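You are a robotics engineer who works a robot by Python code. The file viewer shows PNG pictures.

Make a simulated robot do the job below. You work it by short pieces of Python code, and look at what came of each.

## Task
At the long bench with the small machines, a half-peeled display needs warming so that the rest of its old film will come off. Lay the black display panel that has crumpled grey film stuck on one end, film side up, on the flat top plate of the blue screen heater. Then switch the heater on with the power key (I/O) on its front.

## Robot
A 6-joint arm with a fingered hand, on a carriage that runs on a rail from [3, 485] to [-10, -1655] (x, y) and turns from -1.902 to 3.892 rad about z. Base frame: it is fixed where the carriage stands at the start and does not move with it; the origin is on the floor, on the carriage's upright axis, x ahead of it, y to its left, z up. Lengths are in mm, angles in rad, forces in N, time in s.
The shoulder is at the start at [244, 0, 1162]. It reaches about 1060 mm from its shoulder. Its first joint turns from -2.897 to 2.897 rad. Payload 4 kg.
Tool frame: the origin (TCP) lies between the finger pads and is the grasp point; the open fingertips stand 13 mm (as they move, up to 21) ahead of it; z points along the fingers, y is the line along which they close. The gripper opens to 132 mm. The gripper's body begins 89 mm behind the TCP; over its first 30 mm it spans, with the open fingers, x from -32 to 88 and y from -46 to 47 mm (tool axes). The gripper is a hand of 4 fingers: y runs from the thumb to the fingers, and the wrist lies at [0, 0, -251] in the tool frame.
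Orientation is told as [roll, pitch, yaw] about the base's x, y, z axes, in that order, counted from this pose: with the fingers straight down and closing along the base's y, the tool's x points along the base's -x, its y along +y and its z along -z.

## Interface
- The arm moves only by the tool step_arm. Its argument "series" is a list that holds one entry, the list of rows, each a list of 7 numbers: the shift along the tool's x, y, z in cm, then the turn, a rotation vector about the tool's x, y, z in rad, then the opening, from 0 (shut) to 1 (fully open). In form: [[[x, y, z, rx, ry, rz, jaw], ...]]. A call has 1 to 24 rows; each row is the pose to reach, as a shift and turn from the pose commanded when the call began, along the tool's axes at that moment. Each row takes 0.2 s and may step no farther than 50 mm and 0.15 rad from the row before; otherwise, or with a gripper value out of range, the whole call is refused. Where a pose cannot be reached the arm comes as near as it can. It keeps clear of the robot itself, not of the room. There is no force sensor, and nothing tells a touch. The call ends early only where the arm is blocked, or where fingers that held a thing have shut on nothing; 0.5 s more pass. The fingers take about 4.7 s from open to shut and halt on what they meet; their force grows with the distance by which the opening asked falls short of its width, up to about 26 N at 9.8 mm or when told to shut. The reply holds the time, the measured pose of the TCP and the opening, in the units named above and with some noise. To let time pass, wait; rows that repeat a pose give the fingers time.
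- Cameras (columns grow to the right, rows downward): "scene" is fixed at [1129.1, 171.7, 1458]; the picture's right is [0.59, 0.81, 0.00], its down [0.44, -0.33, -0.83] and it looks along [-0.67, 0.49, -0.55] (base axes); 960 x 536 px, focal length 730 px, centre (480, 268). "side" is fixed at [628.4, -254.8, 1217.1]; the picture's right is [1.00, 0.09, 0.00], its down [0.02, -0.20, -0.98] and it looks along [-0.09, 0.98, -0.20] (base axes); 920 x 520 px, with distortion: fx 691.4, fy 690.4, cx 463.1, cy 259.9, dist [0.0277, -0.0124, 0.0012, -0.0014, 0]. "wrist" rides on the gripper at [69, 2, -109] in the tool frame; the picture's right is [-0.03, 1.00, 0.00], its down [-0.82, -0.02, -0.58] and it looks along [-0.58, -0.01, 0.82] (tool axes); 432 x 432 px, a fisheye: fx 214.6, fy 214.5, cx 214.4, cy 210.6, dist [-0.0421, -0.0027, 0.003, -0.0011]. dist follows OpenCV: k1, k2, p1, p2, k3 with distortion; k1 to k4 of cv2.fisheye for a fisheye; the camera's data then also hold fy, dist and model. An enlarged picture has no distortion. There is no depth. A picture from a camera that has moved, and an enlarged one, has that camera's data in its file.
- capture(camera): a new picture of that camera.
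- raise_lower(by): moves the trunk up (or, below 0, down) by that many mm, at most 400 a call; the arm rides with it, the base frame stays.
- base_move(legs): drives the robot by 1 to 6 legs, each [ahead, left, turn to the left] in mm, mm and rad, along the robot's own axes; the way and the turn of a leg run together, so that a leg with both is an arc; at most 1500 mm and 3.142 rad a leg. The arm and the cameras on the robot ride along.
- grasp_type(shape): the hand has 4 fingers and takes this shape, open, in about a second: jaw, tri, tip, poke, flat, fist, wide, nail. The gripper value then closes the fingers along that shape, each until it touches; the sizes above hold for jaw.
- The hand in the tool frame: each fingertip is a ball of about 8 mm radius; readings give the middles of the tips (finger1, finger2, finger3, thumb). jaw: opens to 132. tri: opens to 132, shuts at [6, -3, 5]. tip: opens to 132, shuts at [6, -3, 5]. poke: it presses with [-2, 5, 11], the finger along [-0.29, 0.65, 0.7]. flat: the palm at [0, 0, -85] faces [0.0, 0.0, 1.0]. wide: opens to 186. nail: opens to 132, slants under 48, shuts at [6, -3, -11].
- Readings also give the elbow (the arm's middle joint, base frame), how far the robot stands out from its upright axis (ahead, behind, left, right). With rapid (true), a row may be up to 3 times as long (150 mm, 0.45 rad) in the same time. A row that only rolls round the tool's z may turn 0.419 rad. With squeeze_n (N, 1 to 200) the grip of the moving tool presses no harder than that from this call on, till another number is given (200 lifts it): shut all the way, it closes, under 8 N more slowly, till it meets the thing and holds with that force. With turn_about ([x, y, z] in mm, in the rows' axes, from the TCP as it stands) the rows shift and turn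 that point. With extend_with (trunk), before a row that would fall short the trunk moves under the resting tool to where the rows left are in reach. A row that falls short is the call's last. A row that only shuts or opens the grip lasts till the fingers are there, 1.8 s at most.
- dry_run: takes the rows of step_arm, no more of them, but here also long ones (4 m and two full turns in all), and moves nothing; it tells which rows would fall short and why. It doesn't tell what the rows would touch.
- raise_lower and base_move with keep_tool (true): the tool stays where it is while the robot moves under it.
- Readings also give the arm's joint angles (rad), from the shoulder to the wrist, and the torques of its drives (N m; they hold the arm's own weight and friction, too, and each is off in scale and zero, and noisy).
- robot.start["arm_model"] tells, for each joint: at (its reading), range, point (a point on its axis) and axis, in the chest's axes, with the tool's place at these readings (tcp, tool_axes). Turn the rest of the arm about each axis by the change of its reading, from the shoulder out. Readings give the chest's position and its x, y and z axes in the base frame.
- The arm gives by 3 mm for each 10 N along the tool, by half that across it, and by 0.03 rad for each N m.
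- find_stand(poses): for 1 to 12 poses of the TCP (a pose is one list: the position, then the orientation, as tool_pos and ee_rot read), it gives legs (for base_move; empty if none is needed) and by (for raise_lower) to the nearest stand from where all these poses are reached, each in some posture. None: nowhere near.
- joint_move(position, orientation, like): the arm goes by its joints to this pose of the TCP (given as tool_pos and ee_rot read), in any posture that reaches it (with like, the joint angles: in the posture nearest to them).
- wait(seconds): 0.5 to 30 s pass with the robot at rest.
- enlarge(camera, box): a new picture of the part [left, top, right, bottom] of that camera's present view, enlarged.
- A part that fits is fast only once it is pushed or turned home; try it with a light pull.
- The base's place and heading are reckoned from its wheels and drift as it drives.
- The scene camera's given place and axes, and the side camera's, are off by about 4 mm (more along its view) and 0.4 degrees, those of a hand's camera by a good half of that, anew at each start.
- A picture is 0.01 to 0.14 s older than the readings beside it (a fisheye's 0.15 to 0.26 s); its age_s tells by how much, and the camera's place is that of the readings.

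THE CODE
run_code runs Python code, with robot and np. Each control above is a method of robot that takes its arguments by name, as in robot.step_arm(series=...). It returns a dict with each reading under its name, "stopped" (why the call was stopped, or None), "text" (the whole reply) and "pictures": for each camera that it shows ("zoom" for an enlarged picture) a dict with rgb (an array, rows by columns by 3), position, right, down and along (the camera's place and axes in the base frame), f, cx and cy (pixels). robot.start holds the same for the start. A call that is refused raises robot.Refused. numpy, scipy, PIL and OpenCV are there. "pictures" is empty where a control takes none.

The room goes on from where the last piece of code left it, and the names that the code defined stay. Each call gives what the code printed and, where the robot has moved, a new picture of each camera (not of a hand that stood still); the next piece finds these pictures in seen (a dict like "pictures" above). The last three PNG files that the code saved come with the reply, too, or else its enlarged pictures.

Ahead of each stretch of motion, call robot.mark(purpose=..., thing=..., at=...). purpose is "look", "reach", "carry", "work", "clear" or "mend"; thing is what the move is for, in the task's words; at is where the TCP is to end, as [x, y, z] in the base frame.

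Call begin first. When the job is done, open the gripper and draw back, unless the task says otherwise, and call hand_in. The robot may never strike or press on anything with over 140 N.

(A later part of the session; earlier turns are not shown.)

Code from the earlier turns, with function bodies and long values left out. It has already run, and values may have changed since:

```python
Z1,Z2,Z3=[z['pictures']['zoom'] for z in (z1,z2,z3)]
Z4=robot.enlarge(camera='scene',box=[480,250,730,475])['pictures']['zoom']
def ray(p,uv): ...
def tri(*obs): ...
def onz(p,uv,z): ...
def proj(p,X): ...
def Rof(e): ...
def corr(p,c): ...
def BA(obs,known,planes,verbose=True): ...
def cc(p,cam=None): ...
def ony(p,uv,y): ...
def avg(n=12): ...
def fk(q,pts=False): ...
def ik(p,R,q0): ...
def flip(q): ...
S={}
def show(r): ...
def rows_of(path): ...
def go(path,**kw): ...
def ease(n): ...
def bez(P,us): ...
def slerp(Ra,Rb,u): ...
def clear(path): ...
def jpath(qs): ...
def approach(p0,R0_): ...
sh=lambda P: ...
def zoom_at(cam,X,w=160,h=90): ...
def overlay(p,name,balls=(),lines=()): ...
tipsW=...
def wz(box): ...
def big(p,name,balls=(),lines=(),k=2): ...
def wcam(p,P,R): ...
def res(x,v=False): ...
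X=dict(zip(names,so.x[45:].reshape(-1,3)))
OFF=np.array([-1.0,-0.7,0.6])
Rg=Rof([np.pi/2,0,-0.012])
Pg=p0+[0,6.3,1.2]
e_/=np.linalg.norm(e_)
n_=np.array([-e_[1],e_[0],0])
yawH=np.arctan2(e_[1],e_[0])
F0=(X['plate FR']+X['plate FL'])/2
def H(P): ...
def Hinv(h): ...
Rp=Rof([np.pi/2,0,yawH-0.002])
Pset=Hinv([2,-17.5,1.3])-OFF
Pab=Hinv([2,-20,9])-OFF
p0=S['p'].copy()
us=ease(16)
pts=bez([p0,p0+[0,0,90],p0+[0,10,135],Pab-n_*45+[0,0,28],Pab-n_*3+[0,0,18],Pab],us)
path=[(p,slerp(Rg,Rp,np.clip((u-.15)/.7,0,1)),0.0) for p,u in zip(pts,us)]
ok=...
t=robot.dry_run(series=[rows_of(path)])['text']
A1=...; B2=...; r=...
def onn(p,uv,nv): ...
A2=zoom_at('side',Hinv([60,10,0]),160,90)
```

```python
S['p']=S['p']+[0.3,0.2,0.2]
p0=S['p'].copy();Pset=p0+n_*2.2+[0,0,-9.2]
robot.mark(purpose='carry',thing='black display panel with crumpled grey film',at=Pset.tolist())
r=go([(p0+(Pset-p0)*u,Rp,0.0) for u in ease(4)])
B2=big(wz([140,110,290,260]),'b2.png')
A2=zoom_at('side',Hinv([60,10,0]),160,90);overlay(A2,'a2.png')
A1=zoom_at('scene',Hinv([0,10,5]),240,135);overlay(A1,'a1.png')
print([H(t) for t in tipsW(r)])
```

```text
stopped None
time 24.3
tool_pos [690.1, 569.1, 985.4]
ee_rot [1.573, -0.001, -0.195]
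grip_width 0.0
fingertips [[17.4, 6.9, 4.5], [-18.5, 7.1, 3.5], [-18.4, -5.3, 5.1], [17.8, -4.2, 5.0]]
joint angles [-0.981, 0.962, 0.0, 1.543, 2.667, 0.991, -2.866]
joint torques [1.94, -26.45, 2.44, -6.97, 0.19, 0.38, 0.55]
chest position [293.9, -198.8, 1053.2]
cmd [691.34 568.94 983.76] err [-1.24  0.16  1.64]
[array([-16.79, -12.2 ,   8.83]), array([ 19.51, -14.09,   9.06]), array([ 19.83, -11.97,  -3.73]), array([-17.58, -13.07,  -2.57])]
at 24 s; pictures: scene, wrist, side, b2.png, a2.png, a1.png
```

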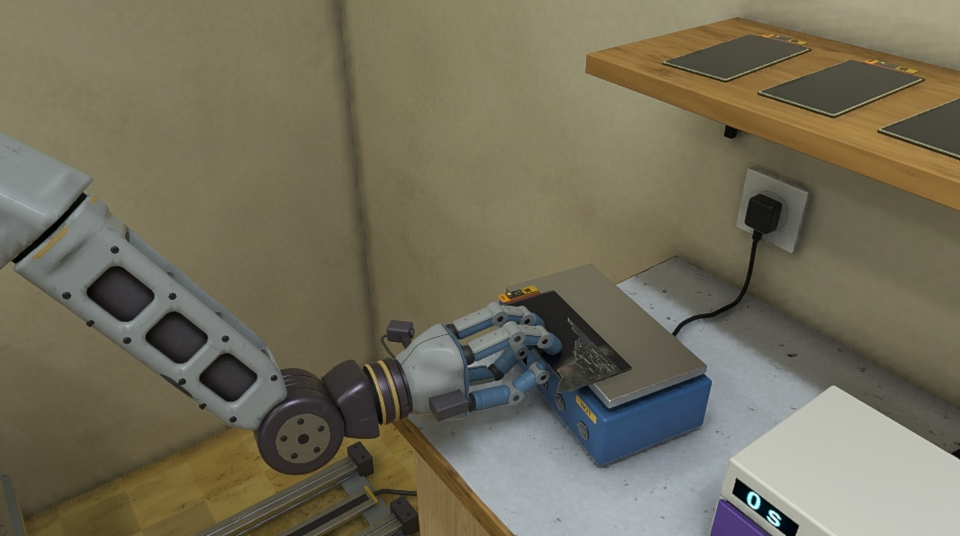

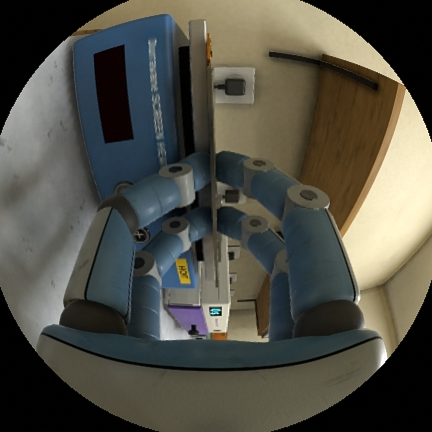

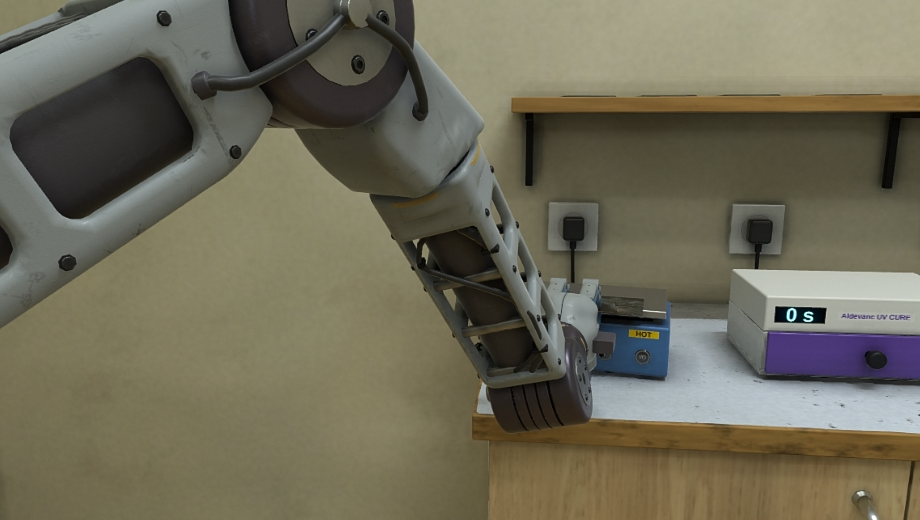

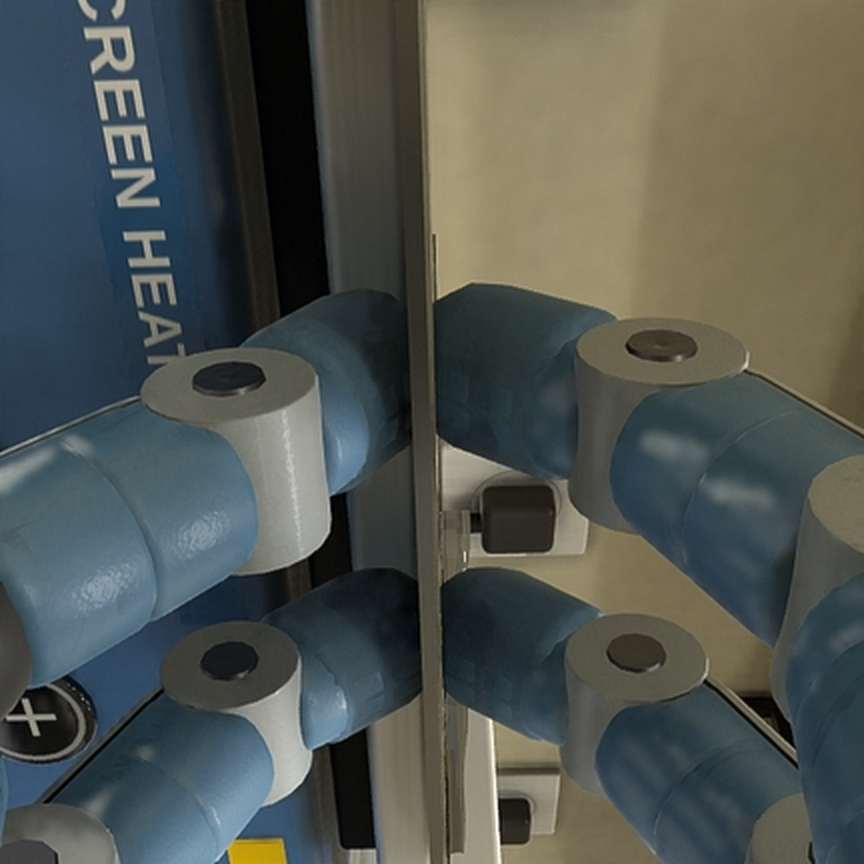

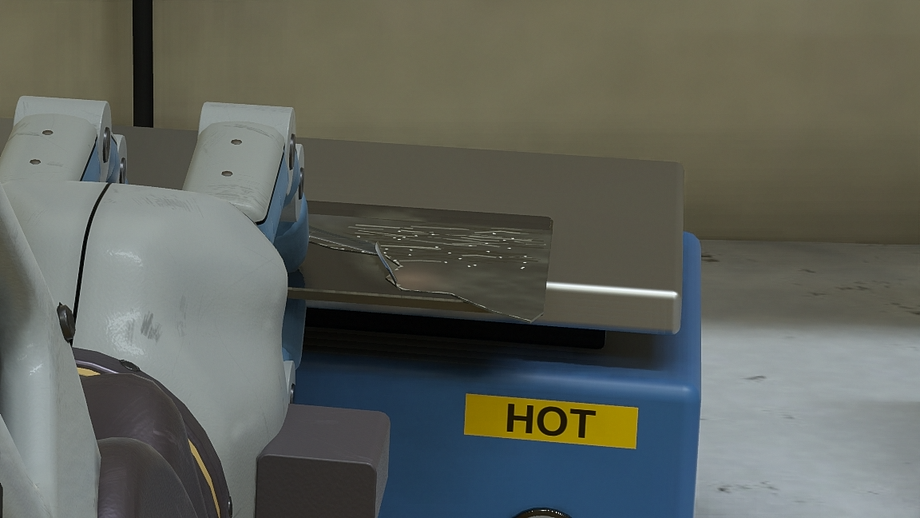

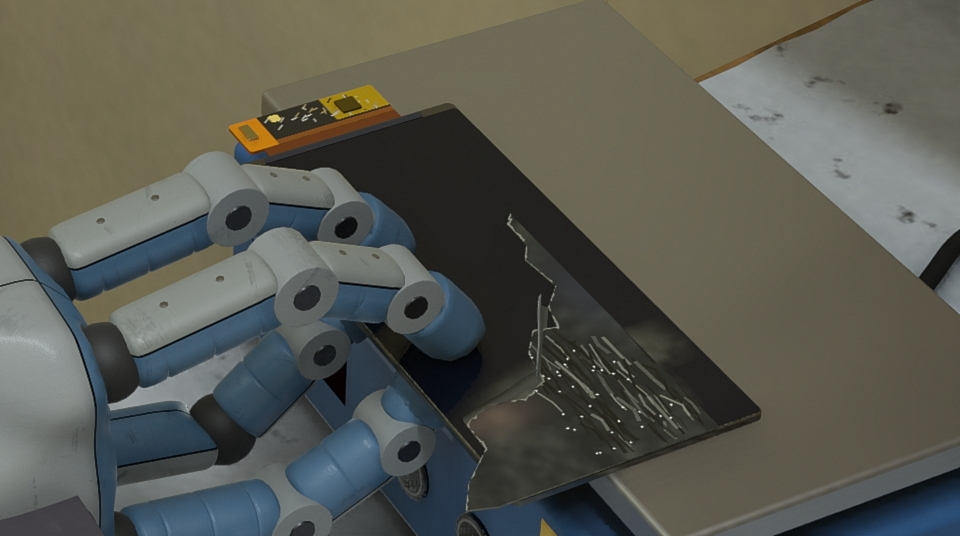

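```python
print('BR',H(onz(cc(A1),(762,412),986.8)),'front',H(onz(cc(A1),(476,457),986.8)),H(onz(cc(A1),(365,328),986.8)))
p0=S['p'].copy();P1=p0+[0,0,2.4]
robot.mark(purpose='clear',thing='black display panel with crumpled grey film',at=P1.tolist())
r=go([(p0+[0,0,1.2],Rp,8.5/132),(p0+[0,0,2.0],Rp,8.5/132),(P1,Rp,8.5/132)])
B2=big(wz([140,110,290,260]),'b2.png',tipsW(r))
A1=zoom_at('scene',Hinv([0,10,5]),240,135);overlay(A1,'a1.png')
print([H(t) for t in tipsW(r)])
```

```text
BR [76.34 44.53  2.44] front [ 59.93 -26.98   2.44] [  5.34 -27.21   2.44]
stopped None
time 25.4
tool_pos [690.9, 570.2, 987.2]
ee_rot [1.57, 0.0, -0.195]
grip_width 8.2
fingertips [[17.8, 13.4, 5.3], [-17.7, 13.1, 3.9], [-18.7, -11.3, 5.8], [17.5, -10.5, 5.5]]
joint angles [-0.981, 0.956, 0.0, 1.545, 2.665, 0.986, -2.864]
joint torques [2.28, -29.63, 2.1, -9.36, 0.66, 1.24, 0.76]
chest position [294.0, -198.6, 1053.1]
cmd [691.34 568.94 986.16] err [-0.44  1.26  1.04]
[array([-16.6 , -10.14,  17.13]), array([ 19.29, -12.43,  16.83]), array([ 20.7 , -10.06,  -7.97]), array([-16.71, -11.36,  -7.07])]
at 25 s; pictures: scene, wrist, side, b2.png, a1.png
```

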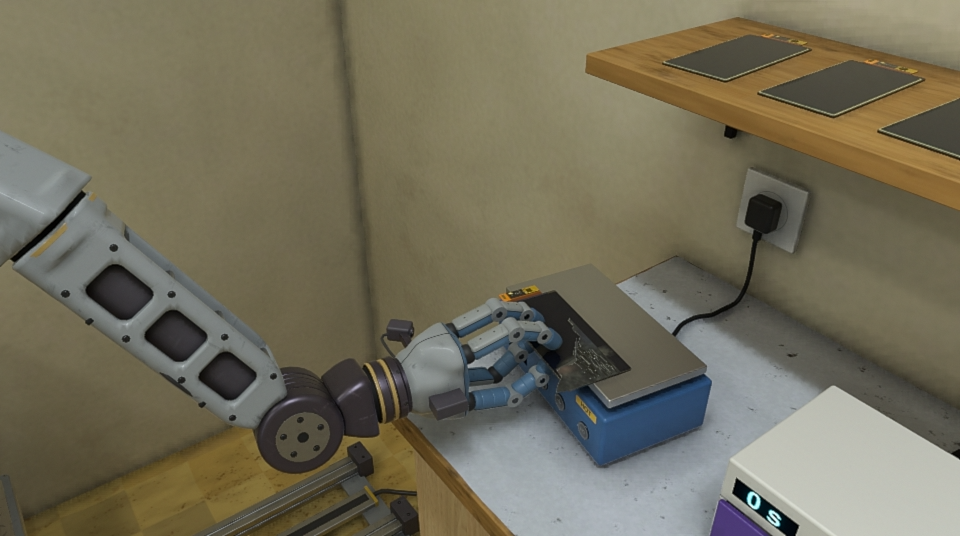

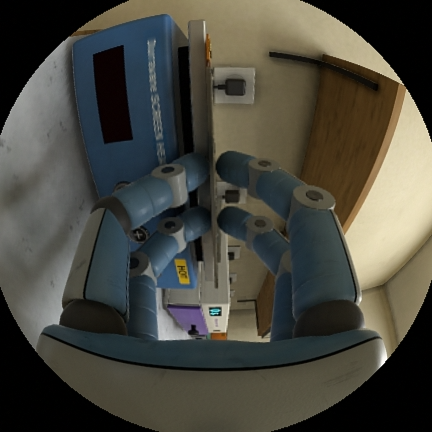

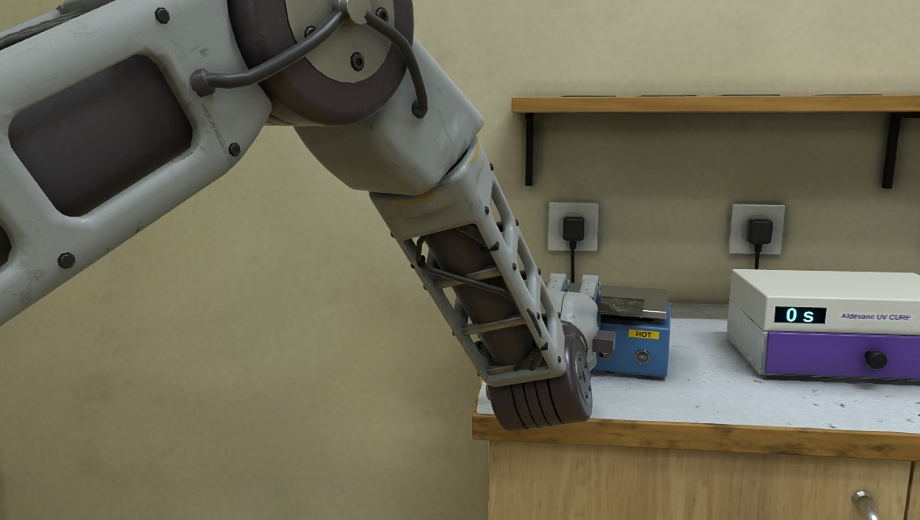

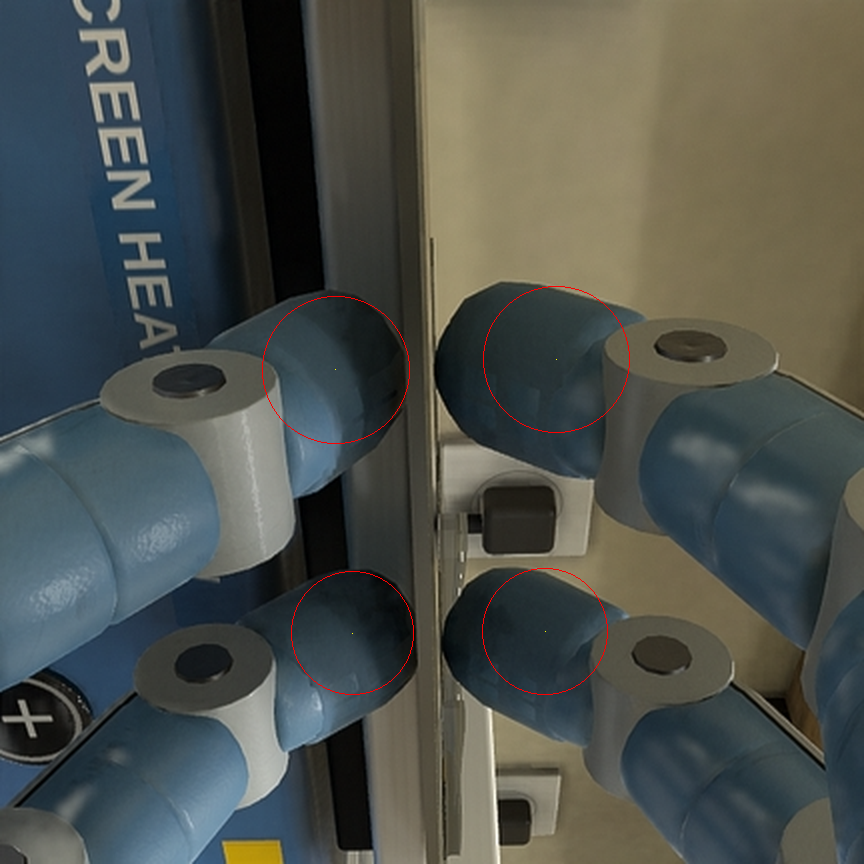

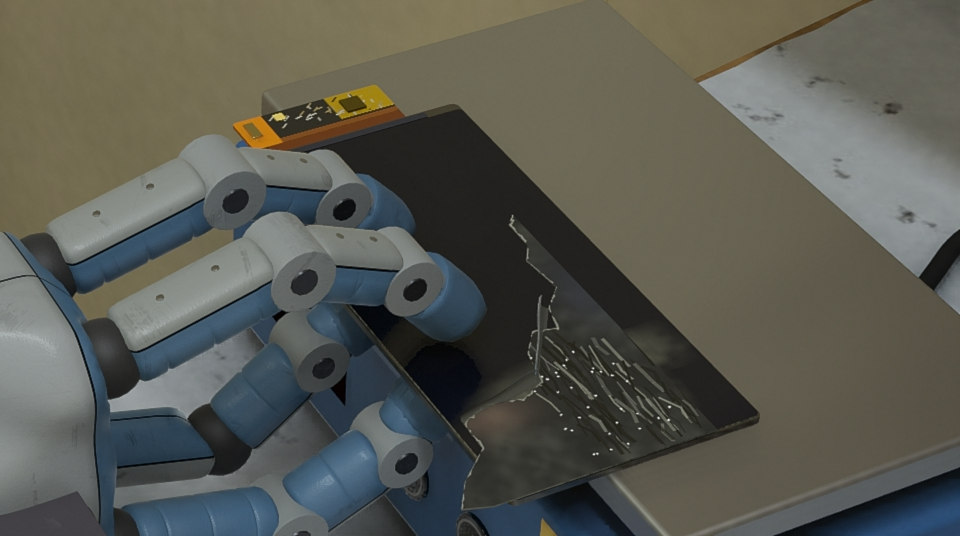

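```python
import time;time.sleep(0.5)
B2=big(wz([175,130,265,240]),'b2.png')
print(robot.dry_run(series=[[[0,0,0,0,0,0,8.5/132]]])['text'])
print('BR',H(onz(cc(A1),(760,415),986.8)),'BL',H(onz(cc(A1),(457,103),986.1)),'front',H(onz(cc(A1),(473,457),986.8)))
```

```text
every row is in reach
fingertips at the last pose, as now bent (base frame): [[674.0, 578.0, 1000.0], [709.0, 570.0, 1000.0], [710.0, 571.0, 976.0], [674.0, 578.0, 976.0]]
BR [77.05 43.43  2.44] BL [-72.46  45.81   1.74] front [ 59.61 -27.63   2.44]
at 25 s; pictures: scene, wrist, side, b2.png
```

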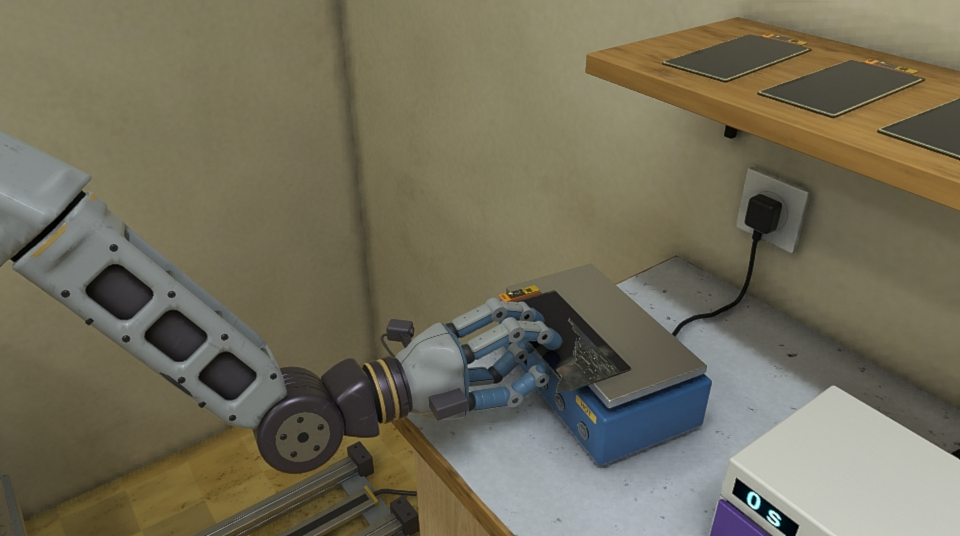

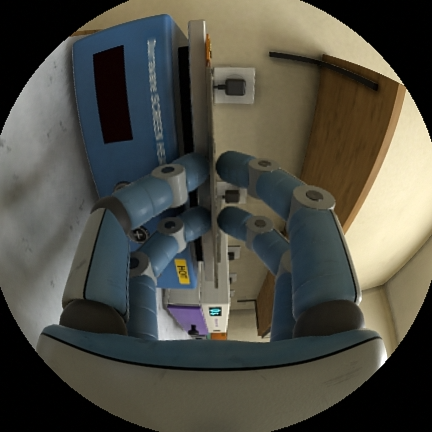

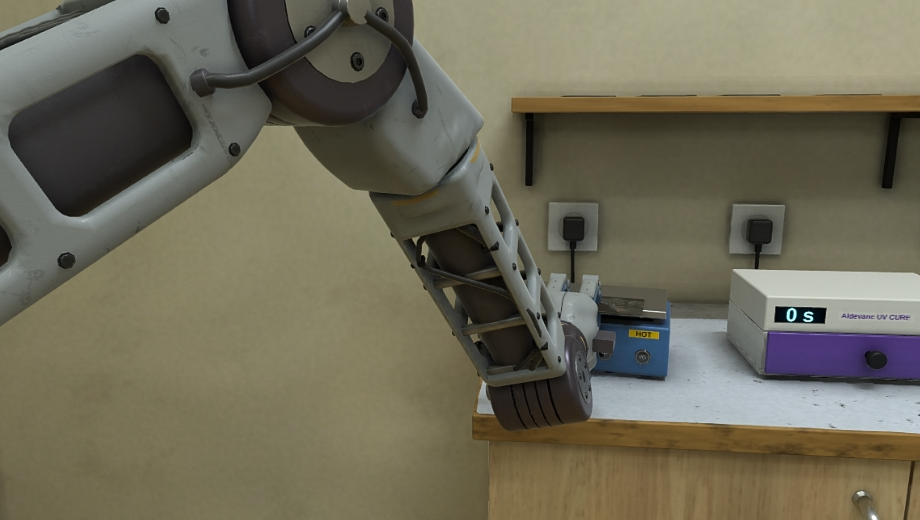

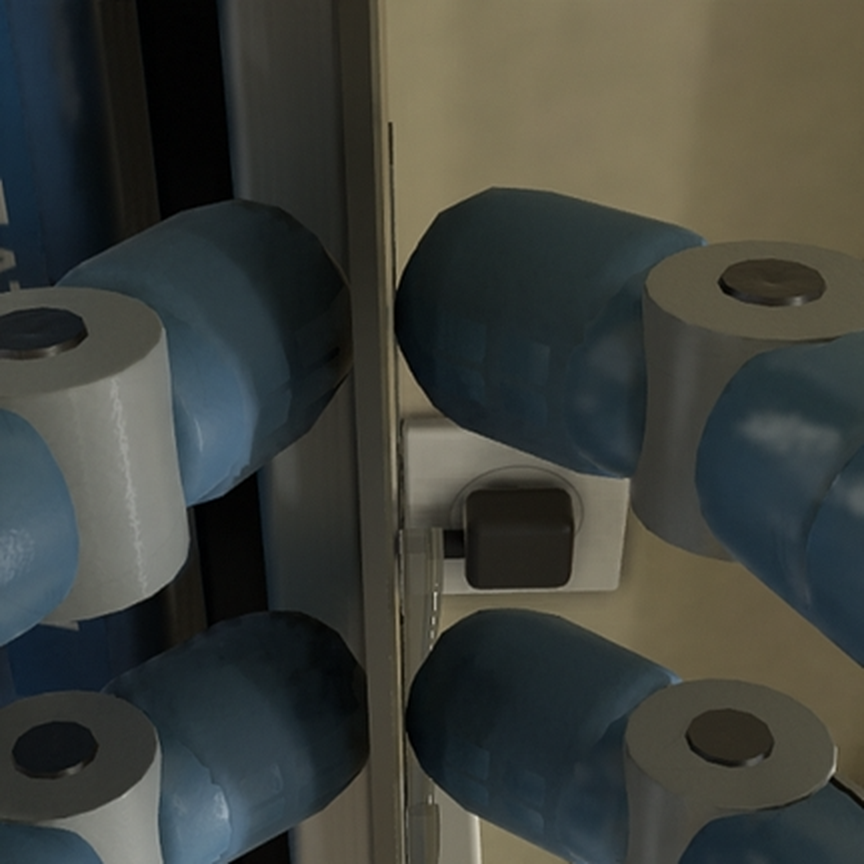

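```python
S['p']=S['p']+[-0.4,0.5,0.7];print(H(S['p']+OFF))
def Rt(t): return Rof([np.pi/2-t,0,yawH-0.002])
LO=np.array([0,-14,5.]);E0=1.8
def byL(n,z,t): return (Hinv([E0,n,z])-OFF-Rt(t)@LO,Rt(t),12/132)
path=[(Hinv([E0,-17.6,0.6])-OFF,Rp,8.5/132),(Hinv([E0,-21,0.4])-OFF,Rp,12/132)]
path+=[byL(*a) for a in [(-23,-13.6,.04),(-31,-13,.12),(-37.5,-10.5,.24),(-41,-6,.38),(-42,-2,.52),(-41.5,.5,.65),(-40.5,1.3,.75),(-40,1.5,.8)]]
push=[byL(*a,.8) for a in [(-30,1.5),(-10,6),(0,9.5),(17,9.5)]]
t=robot.dry_run(series=[rows_of(path+push)])['text'];print(t)
print(clear(path+push)[1])
if t.startswith('every'):
    robot.mark(purpose='reach',thing='black display panel with crumpled grey film',at=path[-1][0].tolist())
    r=go(path)
    B2=big(wz([140,110,290,260]),'b2.png',tipsW(r))
    A1=zoom_at('scene',Hinv([0,0,5]),240,135);overlay(A1,'a1.png',tipsW(r))
    print([H(t) for t in tipsW(r)])
```

```text
[  1.77 -17.13   3.1 ]
every row is in reach
fingertips at the last pose, as now bent (base frame): [[684.0, 626.0, 1012.0], [719.0, 618.0, 1013.0], [716.0, 602.0, 996.0], [680.0, 609.0, 995.0]]
[[-0.98  0.96  0.    1.55  2.66  0.99 -2.87]
 [-0.98  0.96  0.    1.56  2.66  1.   -2.87]
 [-0.98  0.93  0.    1.59  2.65  0.96 -2.86]
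 [-0.97  0.88  0.    1.61  2.61  0.87 -2.83]
 [-0.97  0.83  0.    1.62  2.52  0.71 -2.75]
 [-0.98  0.78  0.    1.58  2.34  0.53 -2.57]
 [-0.99  0.76  0.    1.51  1.96  0.36 -2.19]
 [-1.    0.76  0.    1.41  1.32  0.31 -1.54]
 [-1.01  0.78  0.    1.32  0.83  0.36 -1.05]
 [-1.02  0.8   0.    1.27  0.65  0.42 -0.87]
 [-1.02  0.82  0.    1.22  0.62  0.43 -0.83]
 [-1.03  0.87  0.    1.12  0.54  0.48 -0.74]
 [-1.03  0.89  0.    1.06  0.51  0.5  -0.7 ]
 [-1.04  0.94  0.    0.96  0.46  0.54 -0.64]]
stopped None
time 28.2
tool_pos [687.5, 552.4, 999.4]
ee_rot [0.766, -0.001, -0.197]
grip_width 11.6
fingertips [[18.9, 13.8, 4.8], [-17.5, 14.3, 4.2], [-18.1, -13.9, 5.1], [17.8, -13.8, 4.7]]
joint angles [-1.016, 0.796, 0.0, 1.262, 0.628, 0.421, -0.85]
joint torques [1.8, -29.07, 1.03, -12.0, 0.74, -0.52, 0.58]
chest position [294.0, -198.6, 1053.1]
cmd [687.87 553.43 998.6 ] err [-0.37 -1.03  0.8 ]
[array([-17.59, -20.32,  21.29]), array([ 19.2 , -21.1 ,  22.68]), array([ 20.13, -40.74,   1.84]), array([-16.97, -41.47,   3.02])]
at 28 s; pictures: scene, wrist, side, b2.png, a1.png
```

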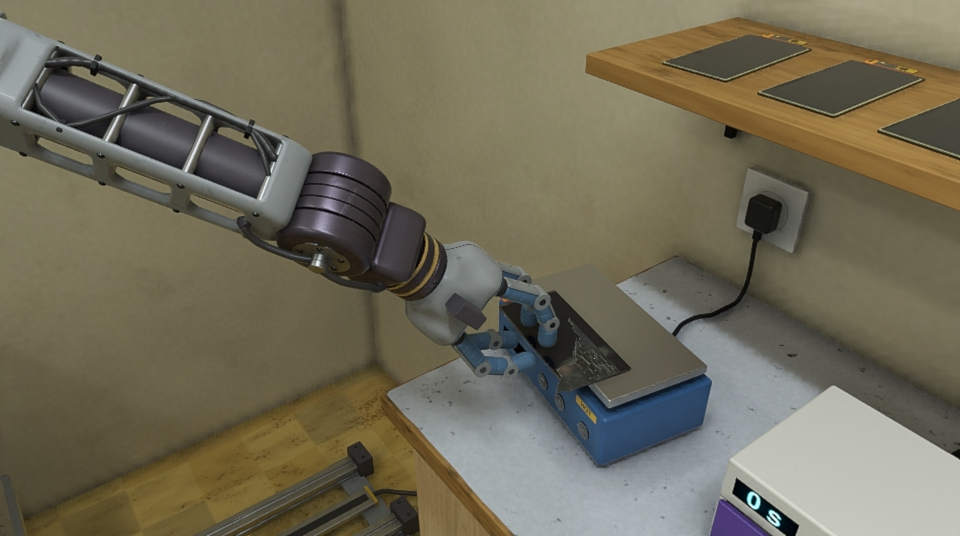

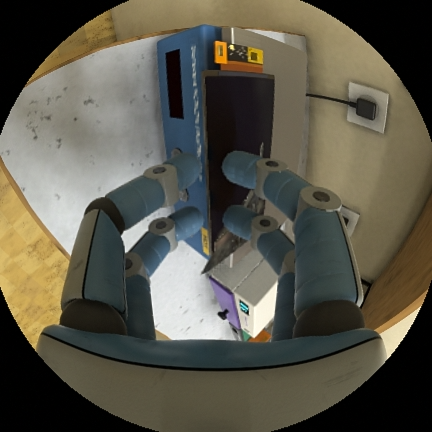

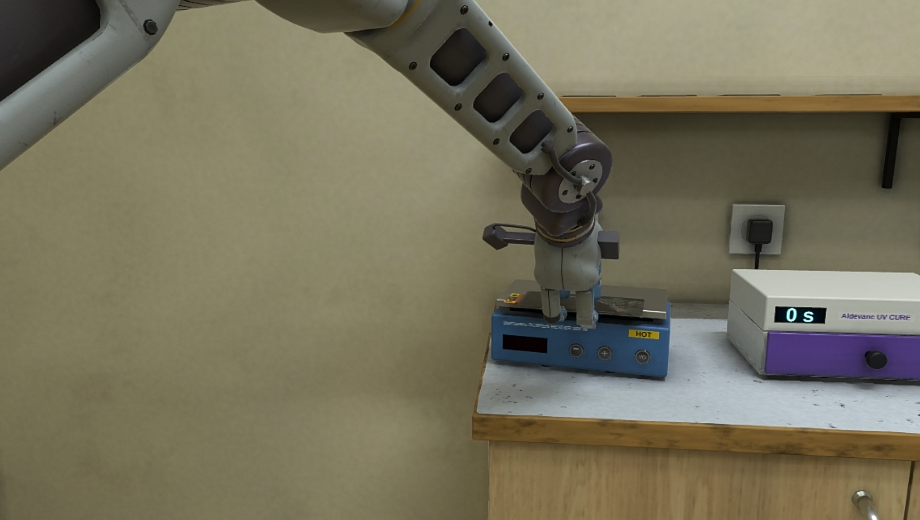

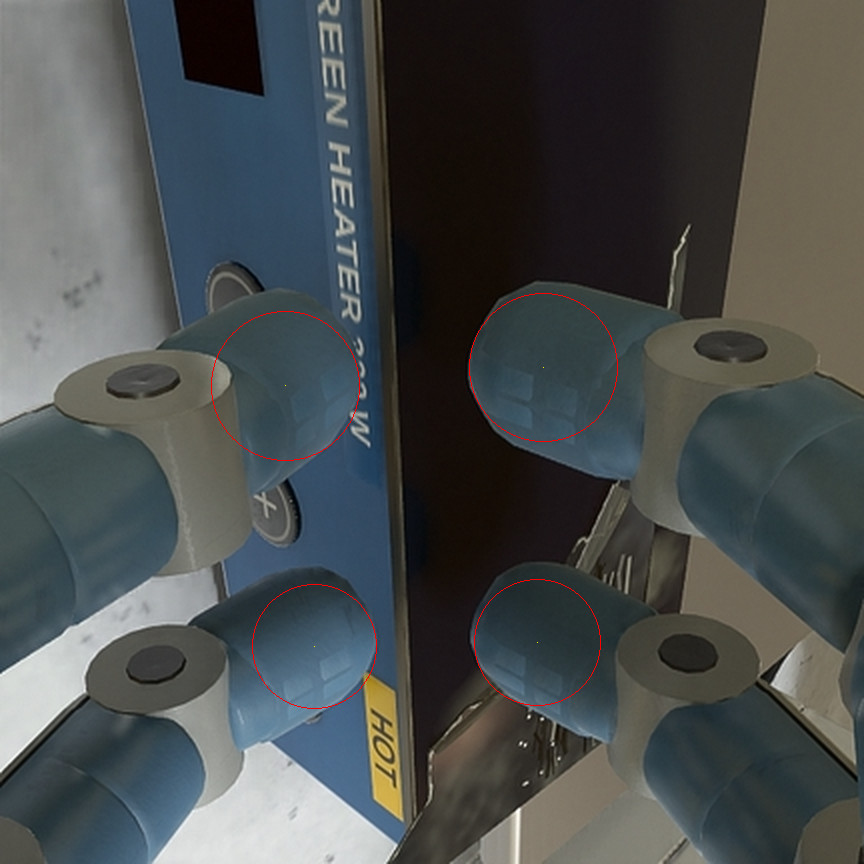

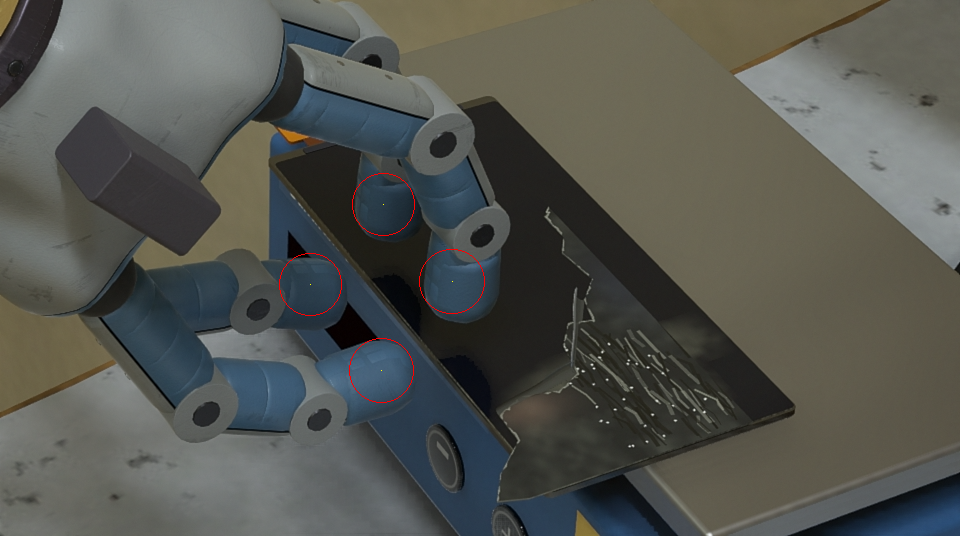

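```python
def one(p,uv,ev):
    o,d=ray(cc(p),uv);return H(o+d*(ev-(o-F0)@e_)/(d@e_))
print('f3 DIP',one(A1,(319,419),28.5),one(B2,(156,665),10.7),'PIP',one(A1,(206,413),29.5))
print('th DIP',one(A1,(257,309),-7.5),one(B2,(142,381),-25.3))
print('f2 DIP',one(A1,(481,236),28.5),one(B2,(688,653),10.7))
print('panel edge',one(B2,(392,340),-17),H(onz(cc(B2),(392,340),986.8)),H(onz(cc(A1),(400,322),986.8)))
A2=zoom_at('side',Hinv([0,-30,0]),120,68);overlay(A2,'a2.png',tipsW(r))
```

```text
f3 DIP [ 28.5  -62.8    0.93] [ 10.7  -62.28   1.22] PIP [ 29.5  -93.95  15.39]
th DIP [ -7.5  -61.78   8.88] [-25.3  -60.27   7.4 ]
f2 DIP [ 28.5  -19.4   42.62] [ 10.7  -19.04  42.86]
panel edge [-17.   -25.29   2.34] [-17.05 -25.37   2.44] [  5.97 -27.76   2.44]
at 28 s; pictures: a2.png
```

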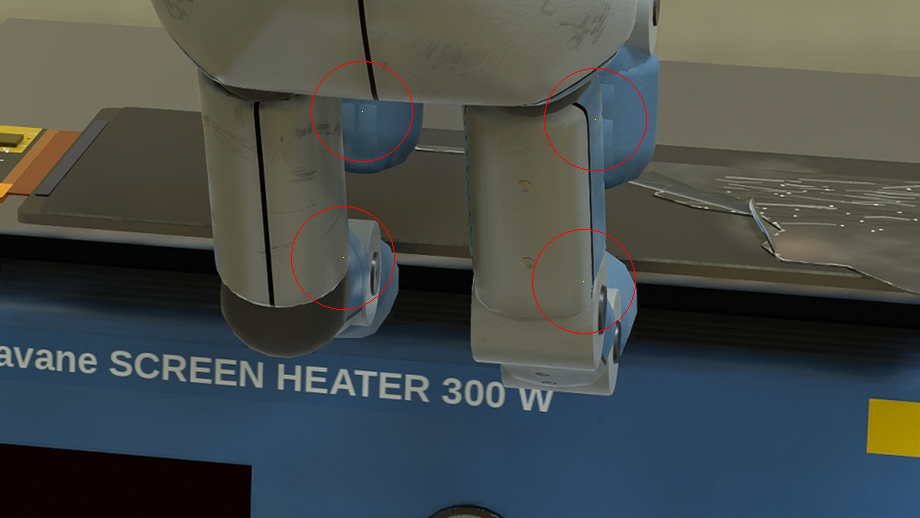

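```python
sm=lambda u:(lambda v:v*v*(3-2*v))(np.clip(u,0,1))
ns=[-38.5,-35.5,-31.5,-27,-22.5,-18,-14,-10,-6,-2,2.5,7,11,14,15.8,16.5]
path=[byL(n,1.5+7.9*sm((n+19)/16),0.8+0.17*sm((n+40)/32)) for n in ns]
t=robot.dry_run(series=[rows_of(path)])['text'];print(t)
if t.startswith('every'):
    robot.mark(purpose='work',thing='black display panel with crumpled grey film',at=path[-1][0].tolist())
    r=go(path)
    B2=big(wz([130,10,350,300]),'b2.png')
    A1=zoom_at('scene',Hinv([0,45,5]),240,150);overlay(A1,'a1.png')
    A2=zoom_at('side',Hinv([0,20,-20]),220,124);overlay(A2,'a2.png')
    print([H(t) for t in tipsW(r)])
```

```text
every row is in reach
fingertips at the last pose, as now bent (base frame): [[684.0, 629.0, 1009.0], [720.0, 622.0, 1009.0], [715.0, 599.0, 993.0], [680.0, 606.0, 993.0]]
stopped None
time 31.9
tool_pos [700.4, 607.4, 1005.5]
ee_rot [0.594, -0.001, -0.198]
grip_width 12.1
fingertips [[18.9, 13.8, 4.8], [-17.5, 14.3, 4.2], [-17.9, -14.6, 5.8], [17.8, -13.8, 4.7]]
joint angles [-1.056, 1.061, 0.0, 0.648, 0.227, 0.874, -0.412]
joint torques [-0.77, -33.82, 1.65, -13.15, 1.37, -2.34, 0.62]
chest position [294.0, -198.9, 1053.2]
cmd [ 699.09  611.01 1005.2 ] err [ 1.31 -3.61  0.3 ]
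[array([-15.43,  36.91,  24.89]), array([21.36, 36.34, 26.36]), array([22.05, 13.23,  8.22]), array([-14.85,  12.95,  10.51])]
at 32 s; pictures: scene, wrist, side, b2.png, a1.png, a2.png
```

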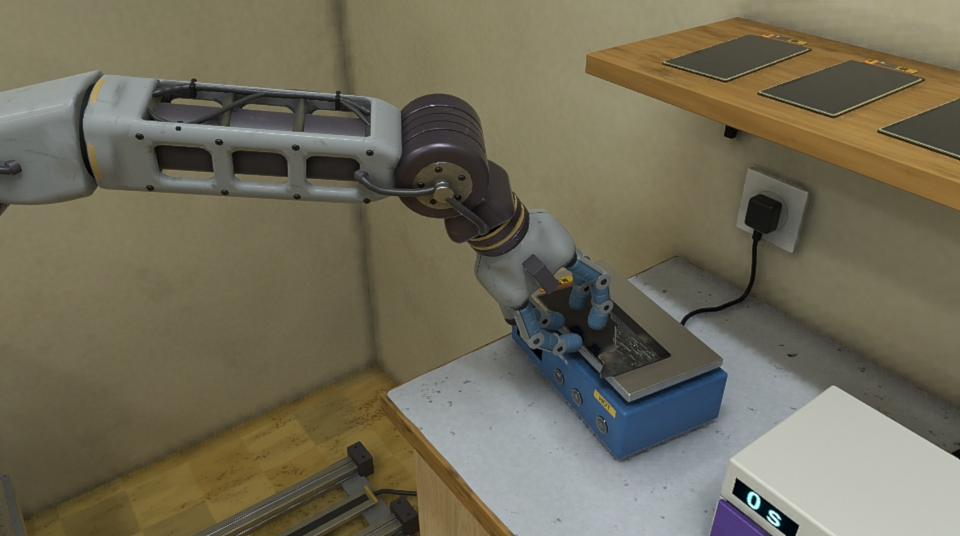

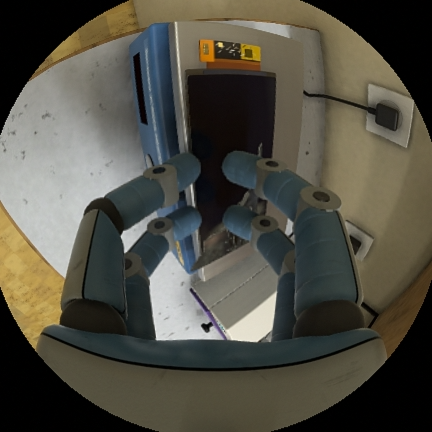

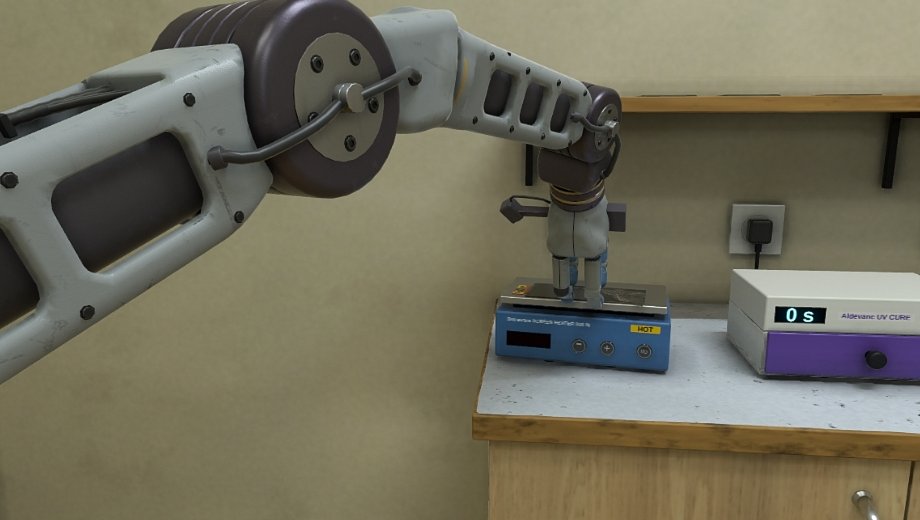

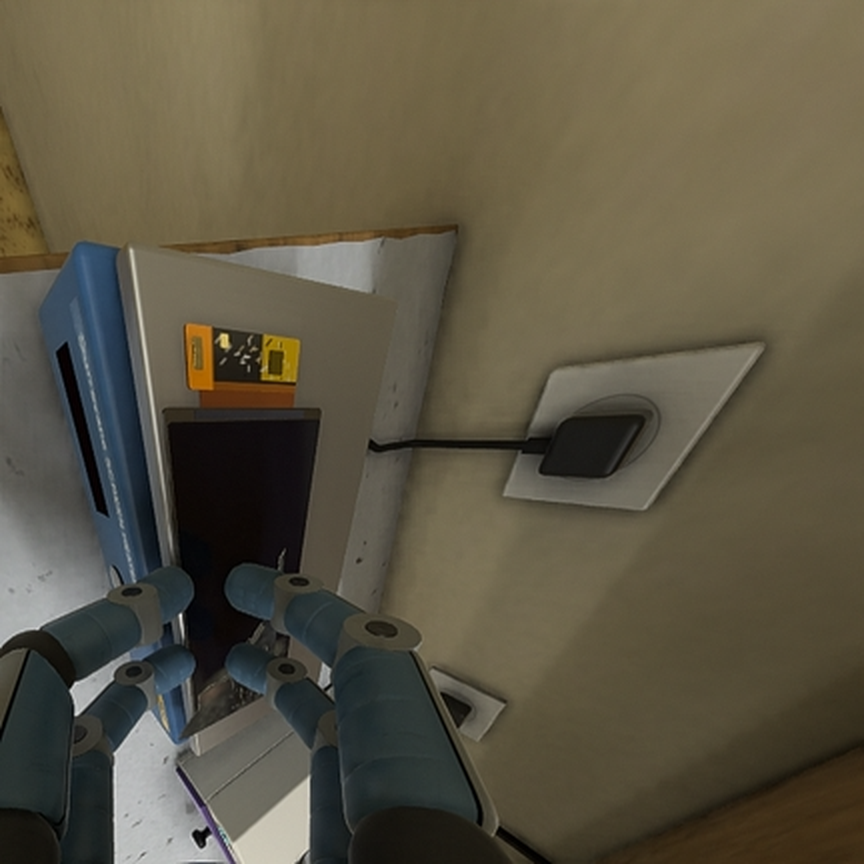

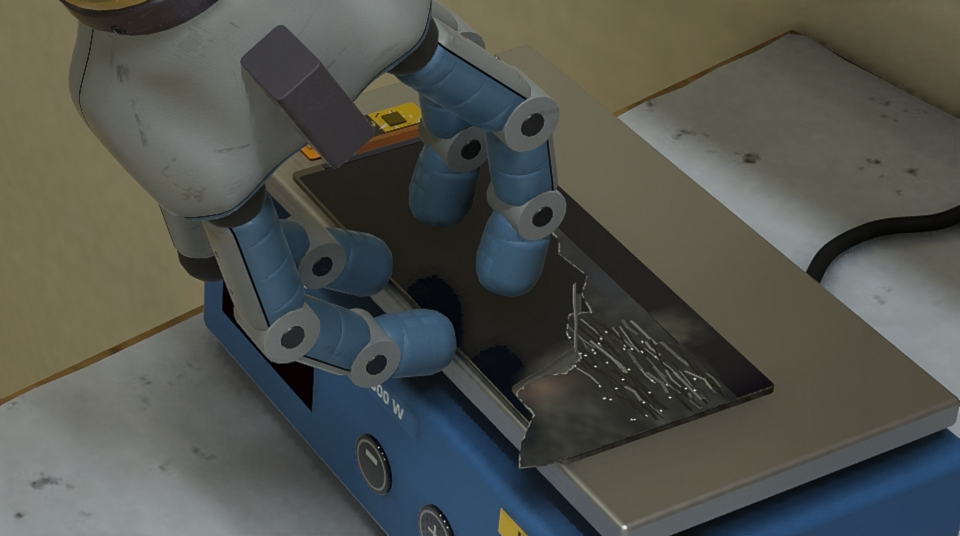

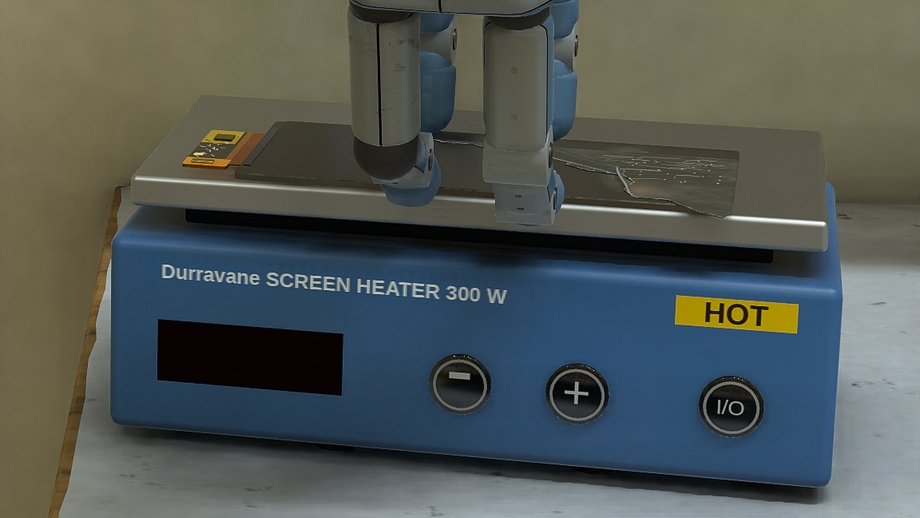

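```python
N={}
for k,a,b in [('plate FR',(623,528),(825,223)),('plate BL',(528,44),(201,95)),('minus',(371,463),(459,384))]:
    N[k],e=tri((cc(A1),a),(cc(A2),b));print(k,H(N[k]),H(N[k])-H(X[k]),e)
A3=zoom_at('scene',Hinv([70,10,-45]),140,80);overlay(A3,'a1.png')
print('panel FL',H(onz(cc(A1),(292,174),986.1)),'BR',H(onz(cc(A1),(775,386),986.8)),'front',H(onz(cc(A1),(528,423),986.8)),'flap',H(onz(cc(A1),(521,466),986.8)))
print('f3 DIP',H(tri((cc(A1),(375,364)),(cc(A2),(553,203)))[0]),one(A1,(375,364),30.5),'PIP',H(tri((cc(A1),(291,337)),(cc(A2),(551,157)))[0]))
print('th DIP',H(tri((cc(A1),(322,266)),(cc(A2),(430,163)))[0]),'f2 DIP',one(A1,(541,216),30.5))
A4=zoom_at('scene',Hinv([10,15,5]),110,62);overlay(A4,'a2.png',tipsW(r))
B3=big(wz([140,140,240,260]),'b2.png',tipsW(r))
```

```text
plate FR [104.36  21.57  -0.51] [ 0.7  21.47 -0.35] [0.2, 0.2]
plate BL [-105.4   131.22    0.26] [-1.22 17.02  0.22] [0.1, 0.1]
minus [  0.72  10.21 -55.82] [ 0.67 19.62 -0.47] [0.2, 0.2]
panel FL [-71.86  21.16   1.74] BR [77.59 91.22  2.44] front [60.8  20.61  2.44] flap [74.77  9.11  2.44]
f3 DIP [27.9  -8.54  8.41] [ 30.5  -10.46  11.99] PIP [ 29.34 -36.97  29.15]
th DIP [-8.27 -5.18 16.94] f2 DIP [30.5  40.51 46.24]
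at 32 s; pictures: a1.png, a2.png, b2.png
```

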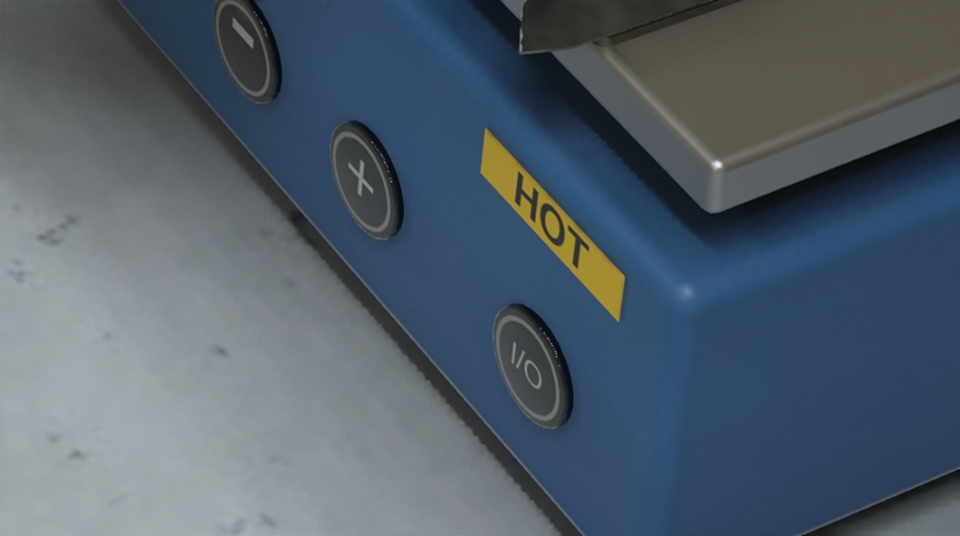

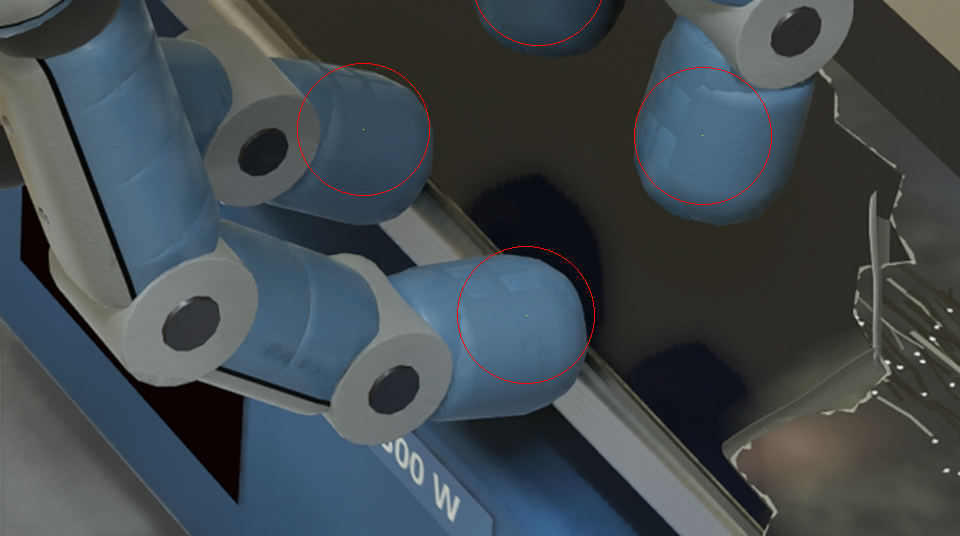

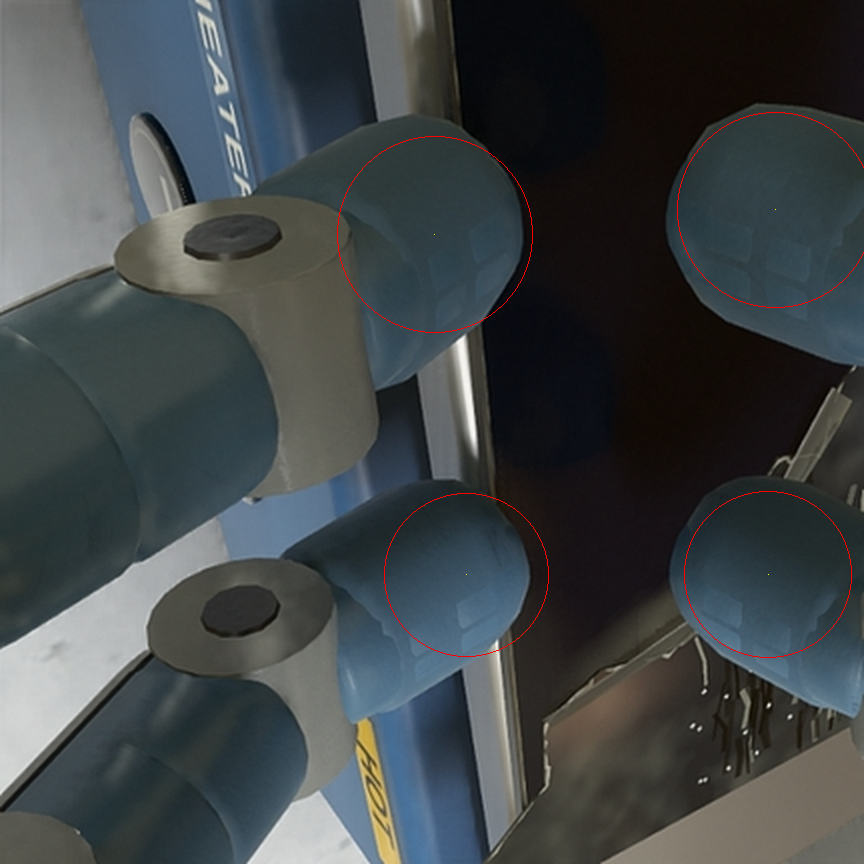

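```python
def byU(n,z,w,e=2.3,t=0.97,dy=0):
    R=Rof([np.pi/2-t,0,yawH-0.002+dy]);return (Hinv([e,n,z])-OFF-R@[0,8+w/2,5],R,w/132)
print('now U',H(S['p']+OFF+S['R']@[0,14,5]))
seq=[(37.5,25.4,12),(34,25.6,12),(32.5,25.6,17),(32.5,25.4,22.5),(33,25,28),(33.5,24.5,33.5),(34,23.5,39),(35,22.5,44.5),(36,21,50),(36.5,19.3,55.5),(37,17.3,60),(37,15,60),(37,12.8,60),(37,11,60),(37,10.0,60)]
path=[byU(*a) for a in seq]
for p,R,j in path: print(H(p+OFF+R@[0,-8-j*66,5]),end=' ')
t=robot.dry_run(series=[rows_of(path+[byU(57,10,60,dy=.02)])])['text'];print(t)
if t.startswith('every'):
    robot.mark(purpose='mend',thing='black display panel with crumpled grey film',at=path[-1][0].tolist())
    r=go(path)
    print([H(t) for t in tipsW(r)])
    A4=zoom_at('scene',Hinv([5,25,0]),160,90);overlay(A4,'a1.png')
    B3=big(wz([120,110,320,270]),'b2.png')
```

```text
now U [ 1.85 39.6  25.23]
[ 2.25 14.4   9.57] [ 2.25 10.9   9.77] [2.25 5.28 6.95] [2.24 0.74 3.64] [ 2.23 -3.29  0.13] [ 2.22 -7.33 -3.48] [  2.21 -11.37  -7.59] [  2.2  -14.91 -11.7 ] [  2.19 -18.44 -16.31] [  2.18 -22.48 -21.12] [  2.17 -25.69 -25.66] [  2.17 -25.69 -27.96] [  2.17 -25.69 -30.16] [  2.17 -25.69 -31.96] [  2.17 -25.69 -32.96] every row is in reach
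fingertips at the last pose, as now bent (base frame): [[685.0, 626.0, 980.0], [720.0, 620.0, 980.0], [716.0, 597.0, 963.0], [681.0, 603.0, 965.0]]
stopped None
time 35.2
tool_pos [695.5, 588.3, 978.7]
ee_rot [0.606, -0.001, -0.198]
grip_width 59.0
fingertips [[18.3, 37.8, 5.2], [-18.4, 39.0, 5.3], [-19.0, -38.1, 5.5], [17.9, -36.6, 4.3]]
joint angles [-1.045, 0.984, 0.0, 0.88, 0.281, 0.719, -0.485]
joint torques [2.47, -30.69, 1.84, -11.16, 0.53, -0.37, 0.57]
chest position [293.9, -198.7, 1053.2]
cmd [695.22 588.95 976.41] err [ 0.28 -0.65  2.29]
[array([-15.89,  37.14,  11.61]), array([21.21, 37.52, 12.9 ]), array([ 21.91, -25.78, -31.82]), array([-16.2 , -25.57, -29.05])]
at 35 s; pictures: scene, wrist, side, a1.png, b2.png
```

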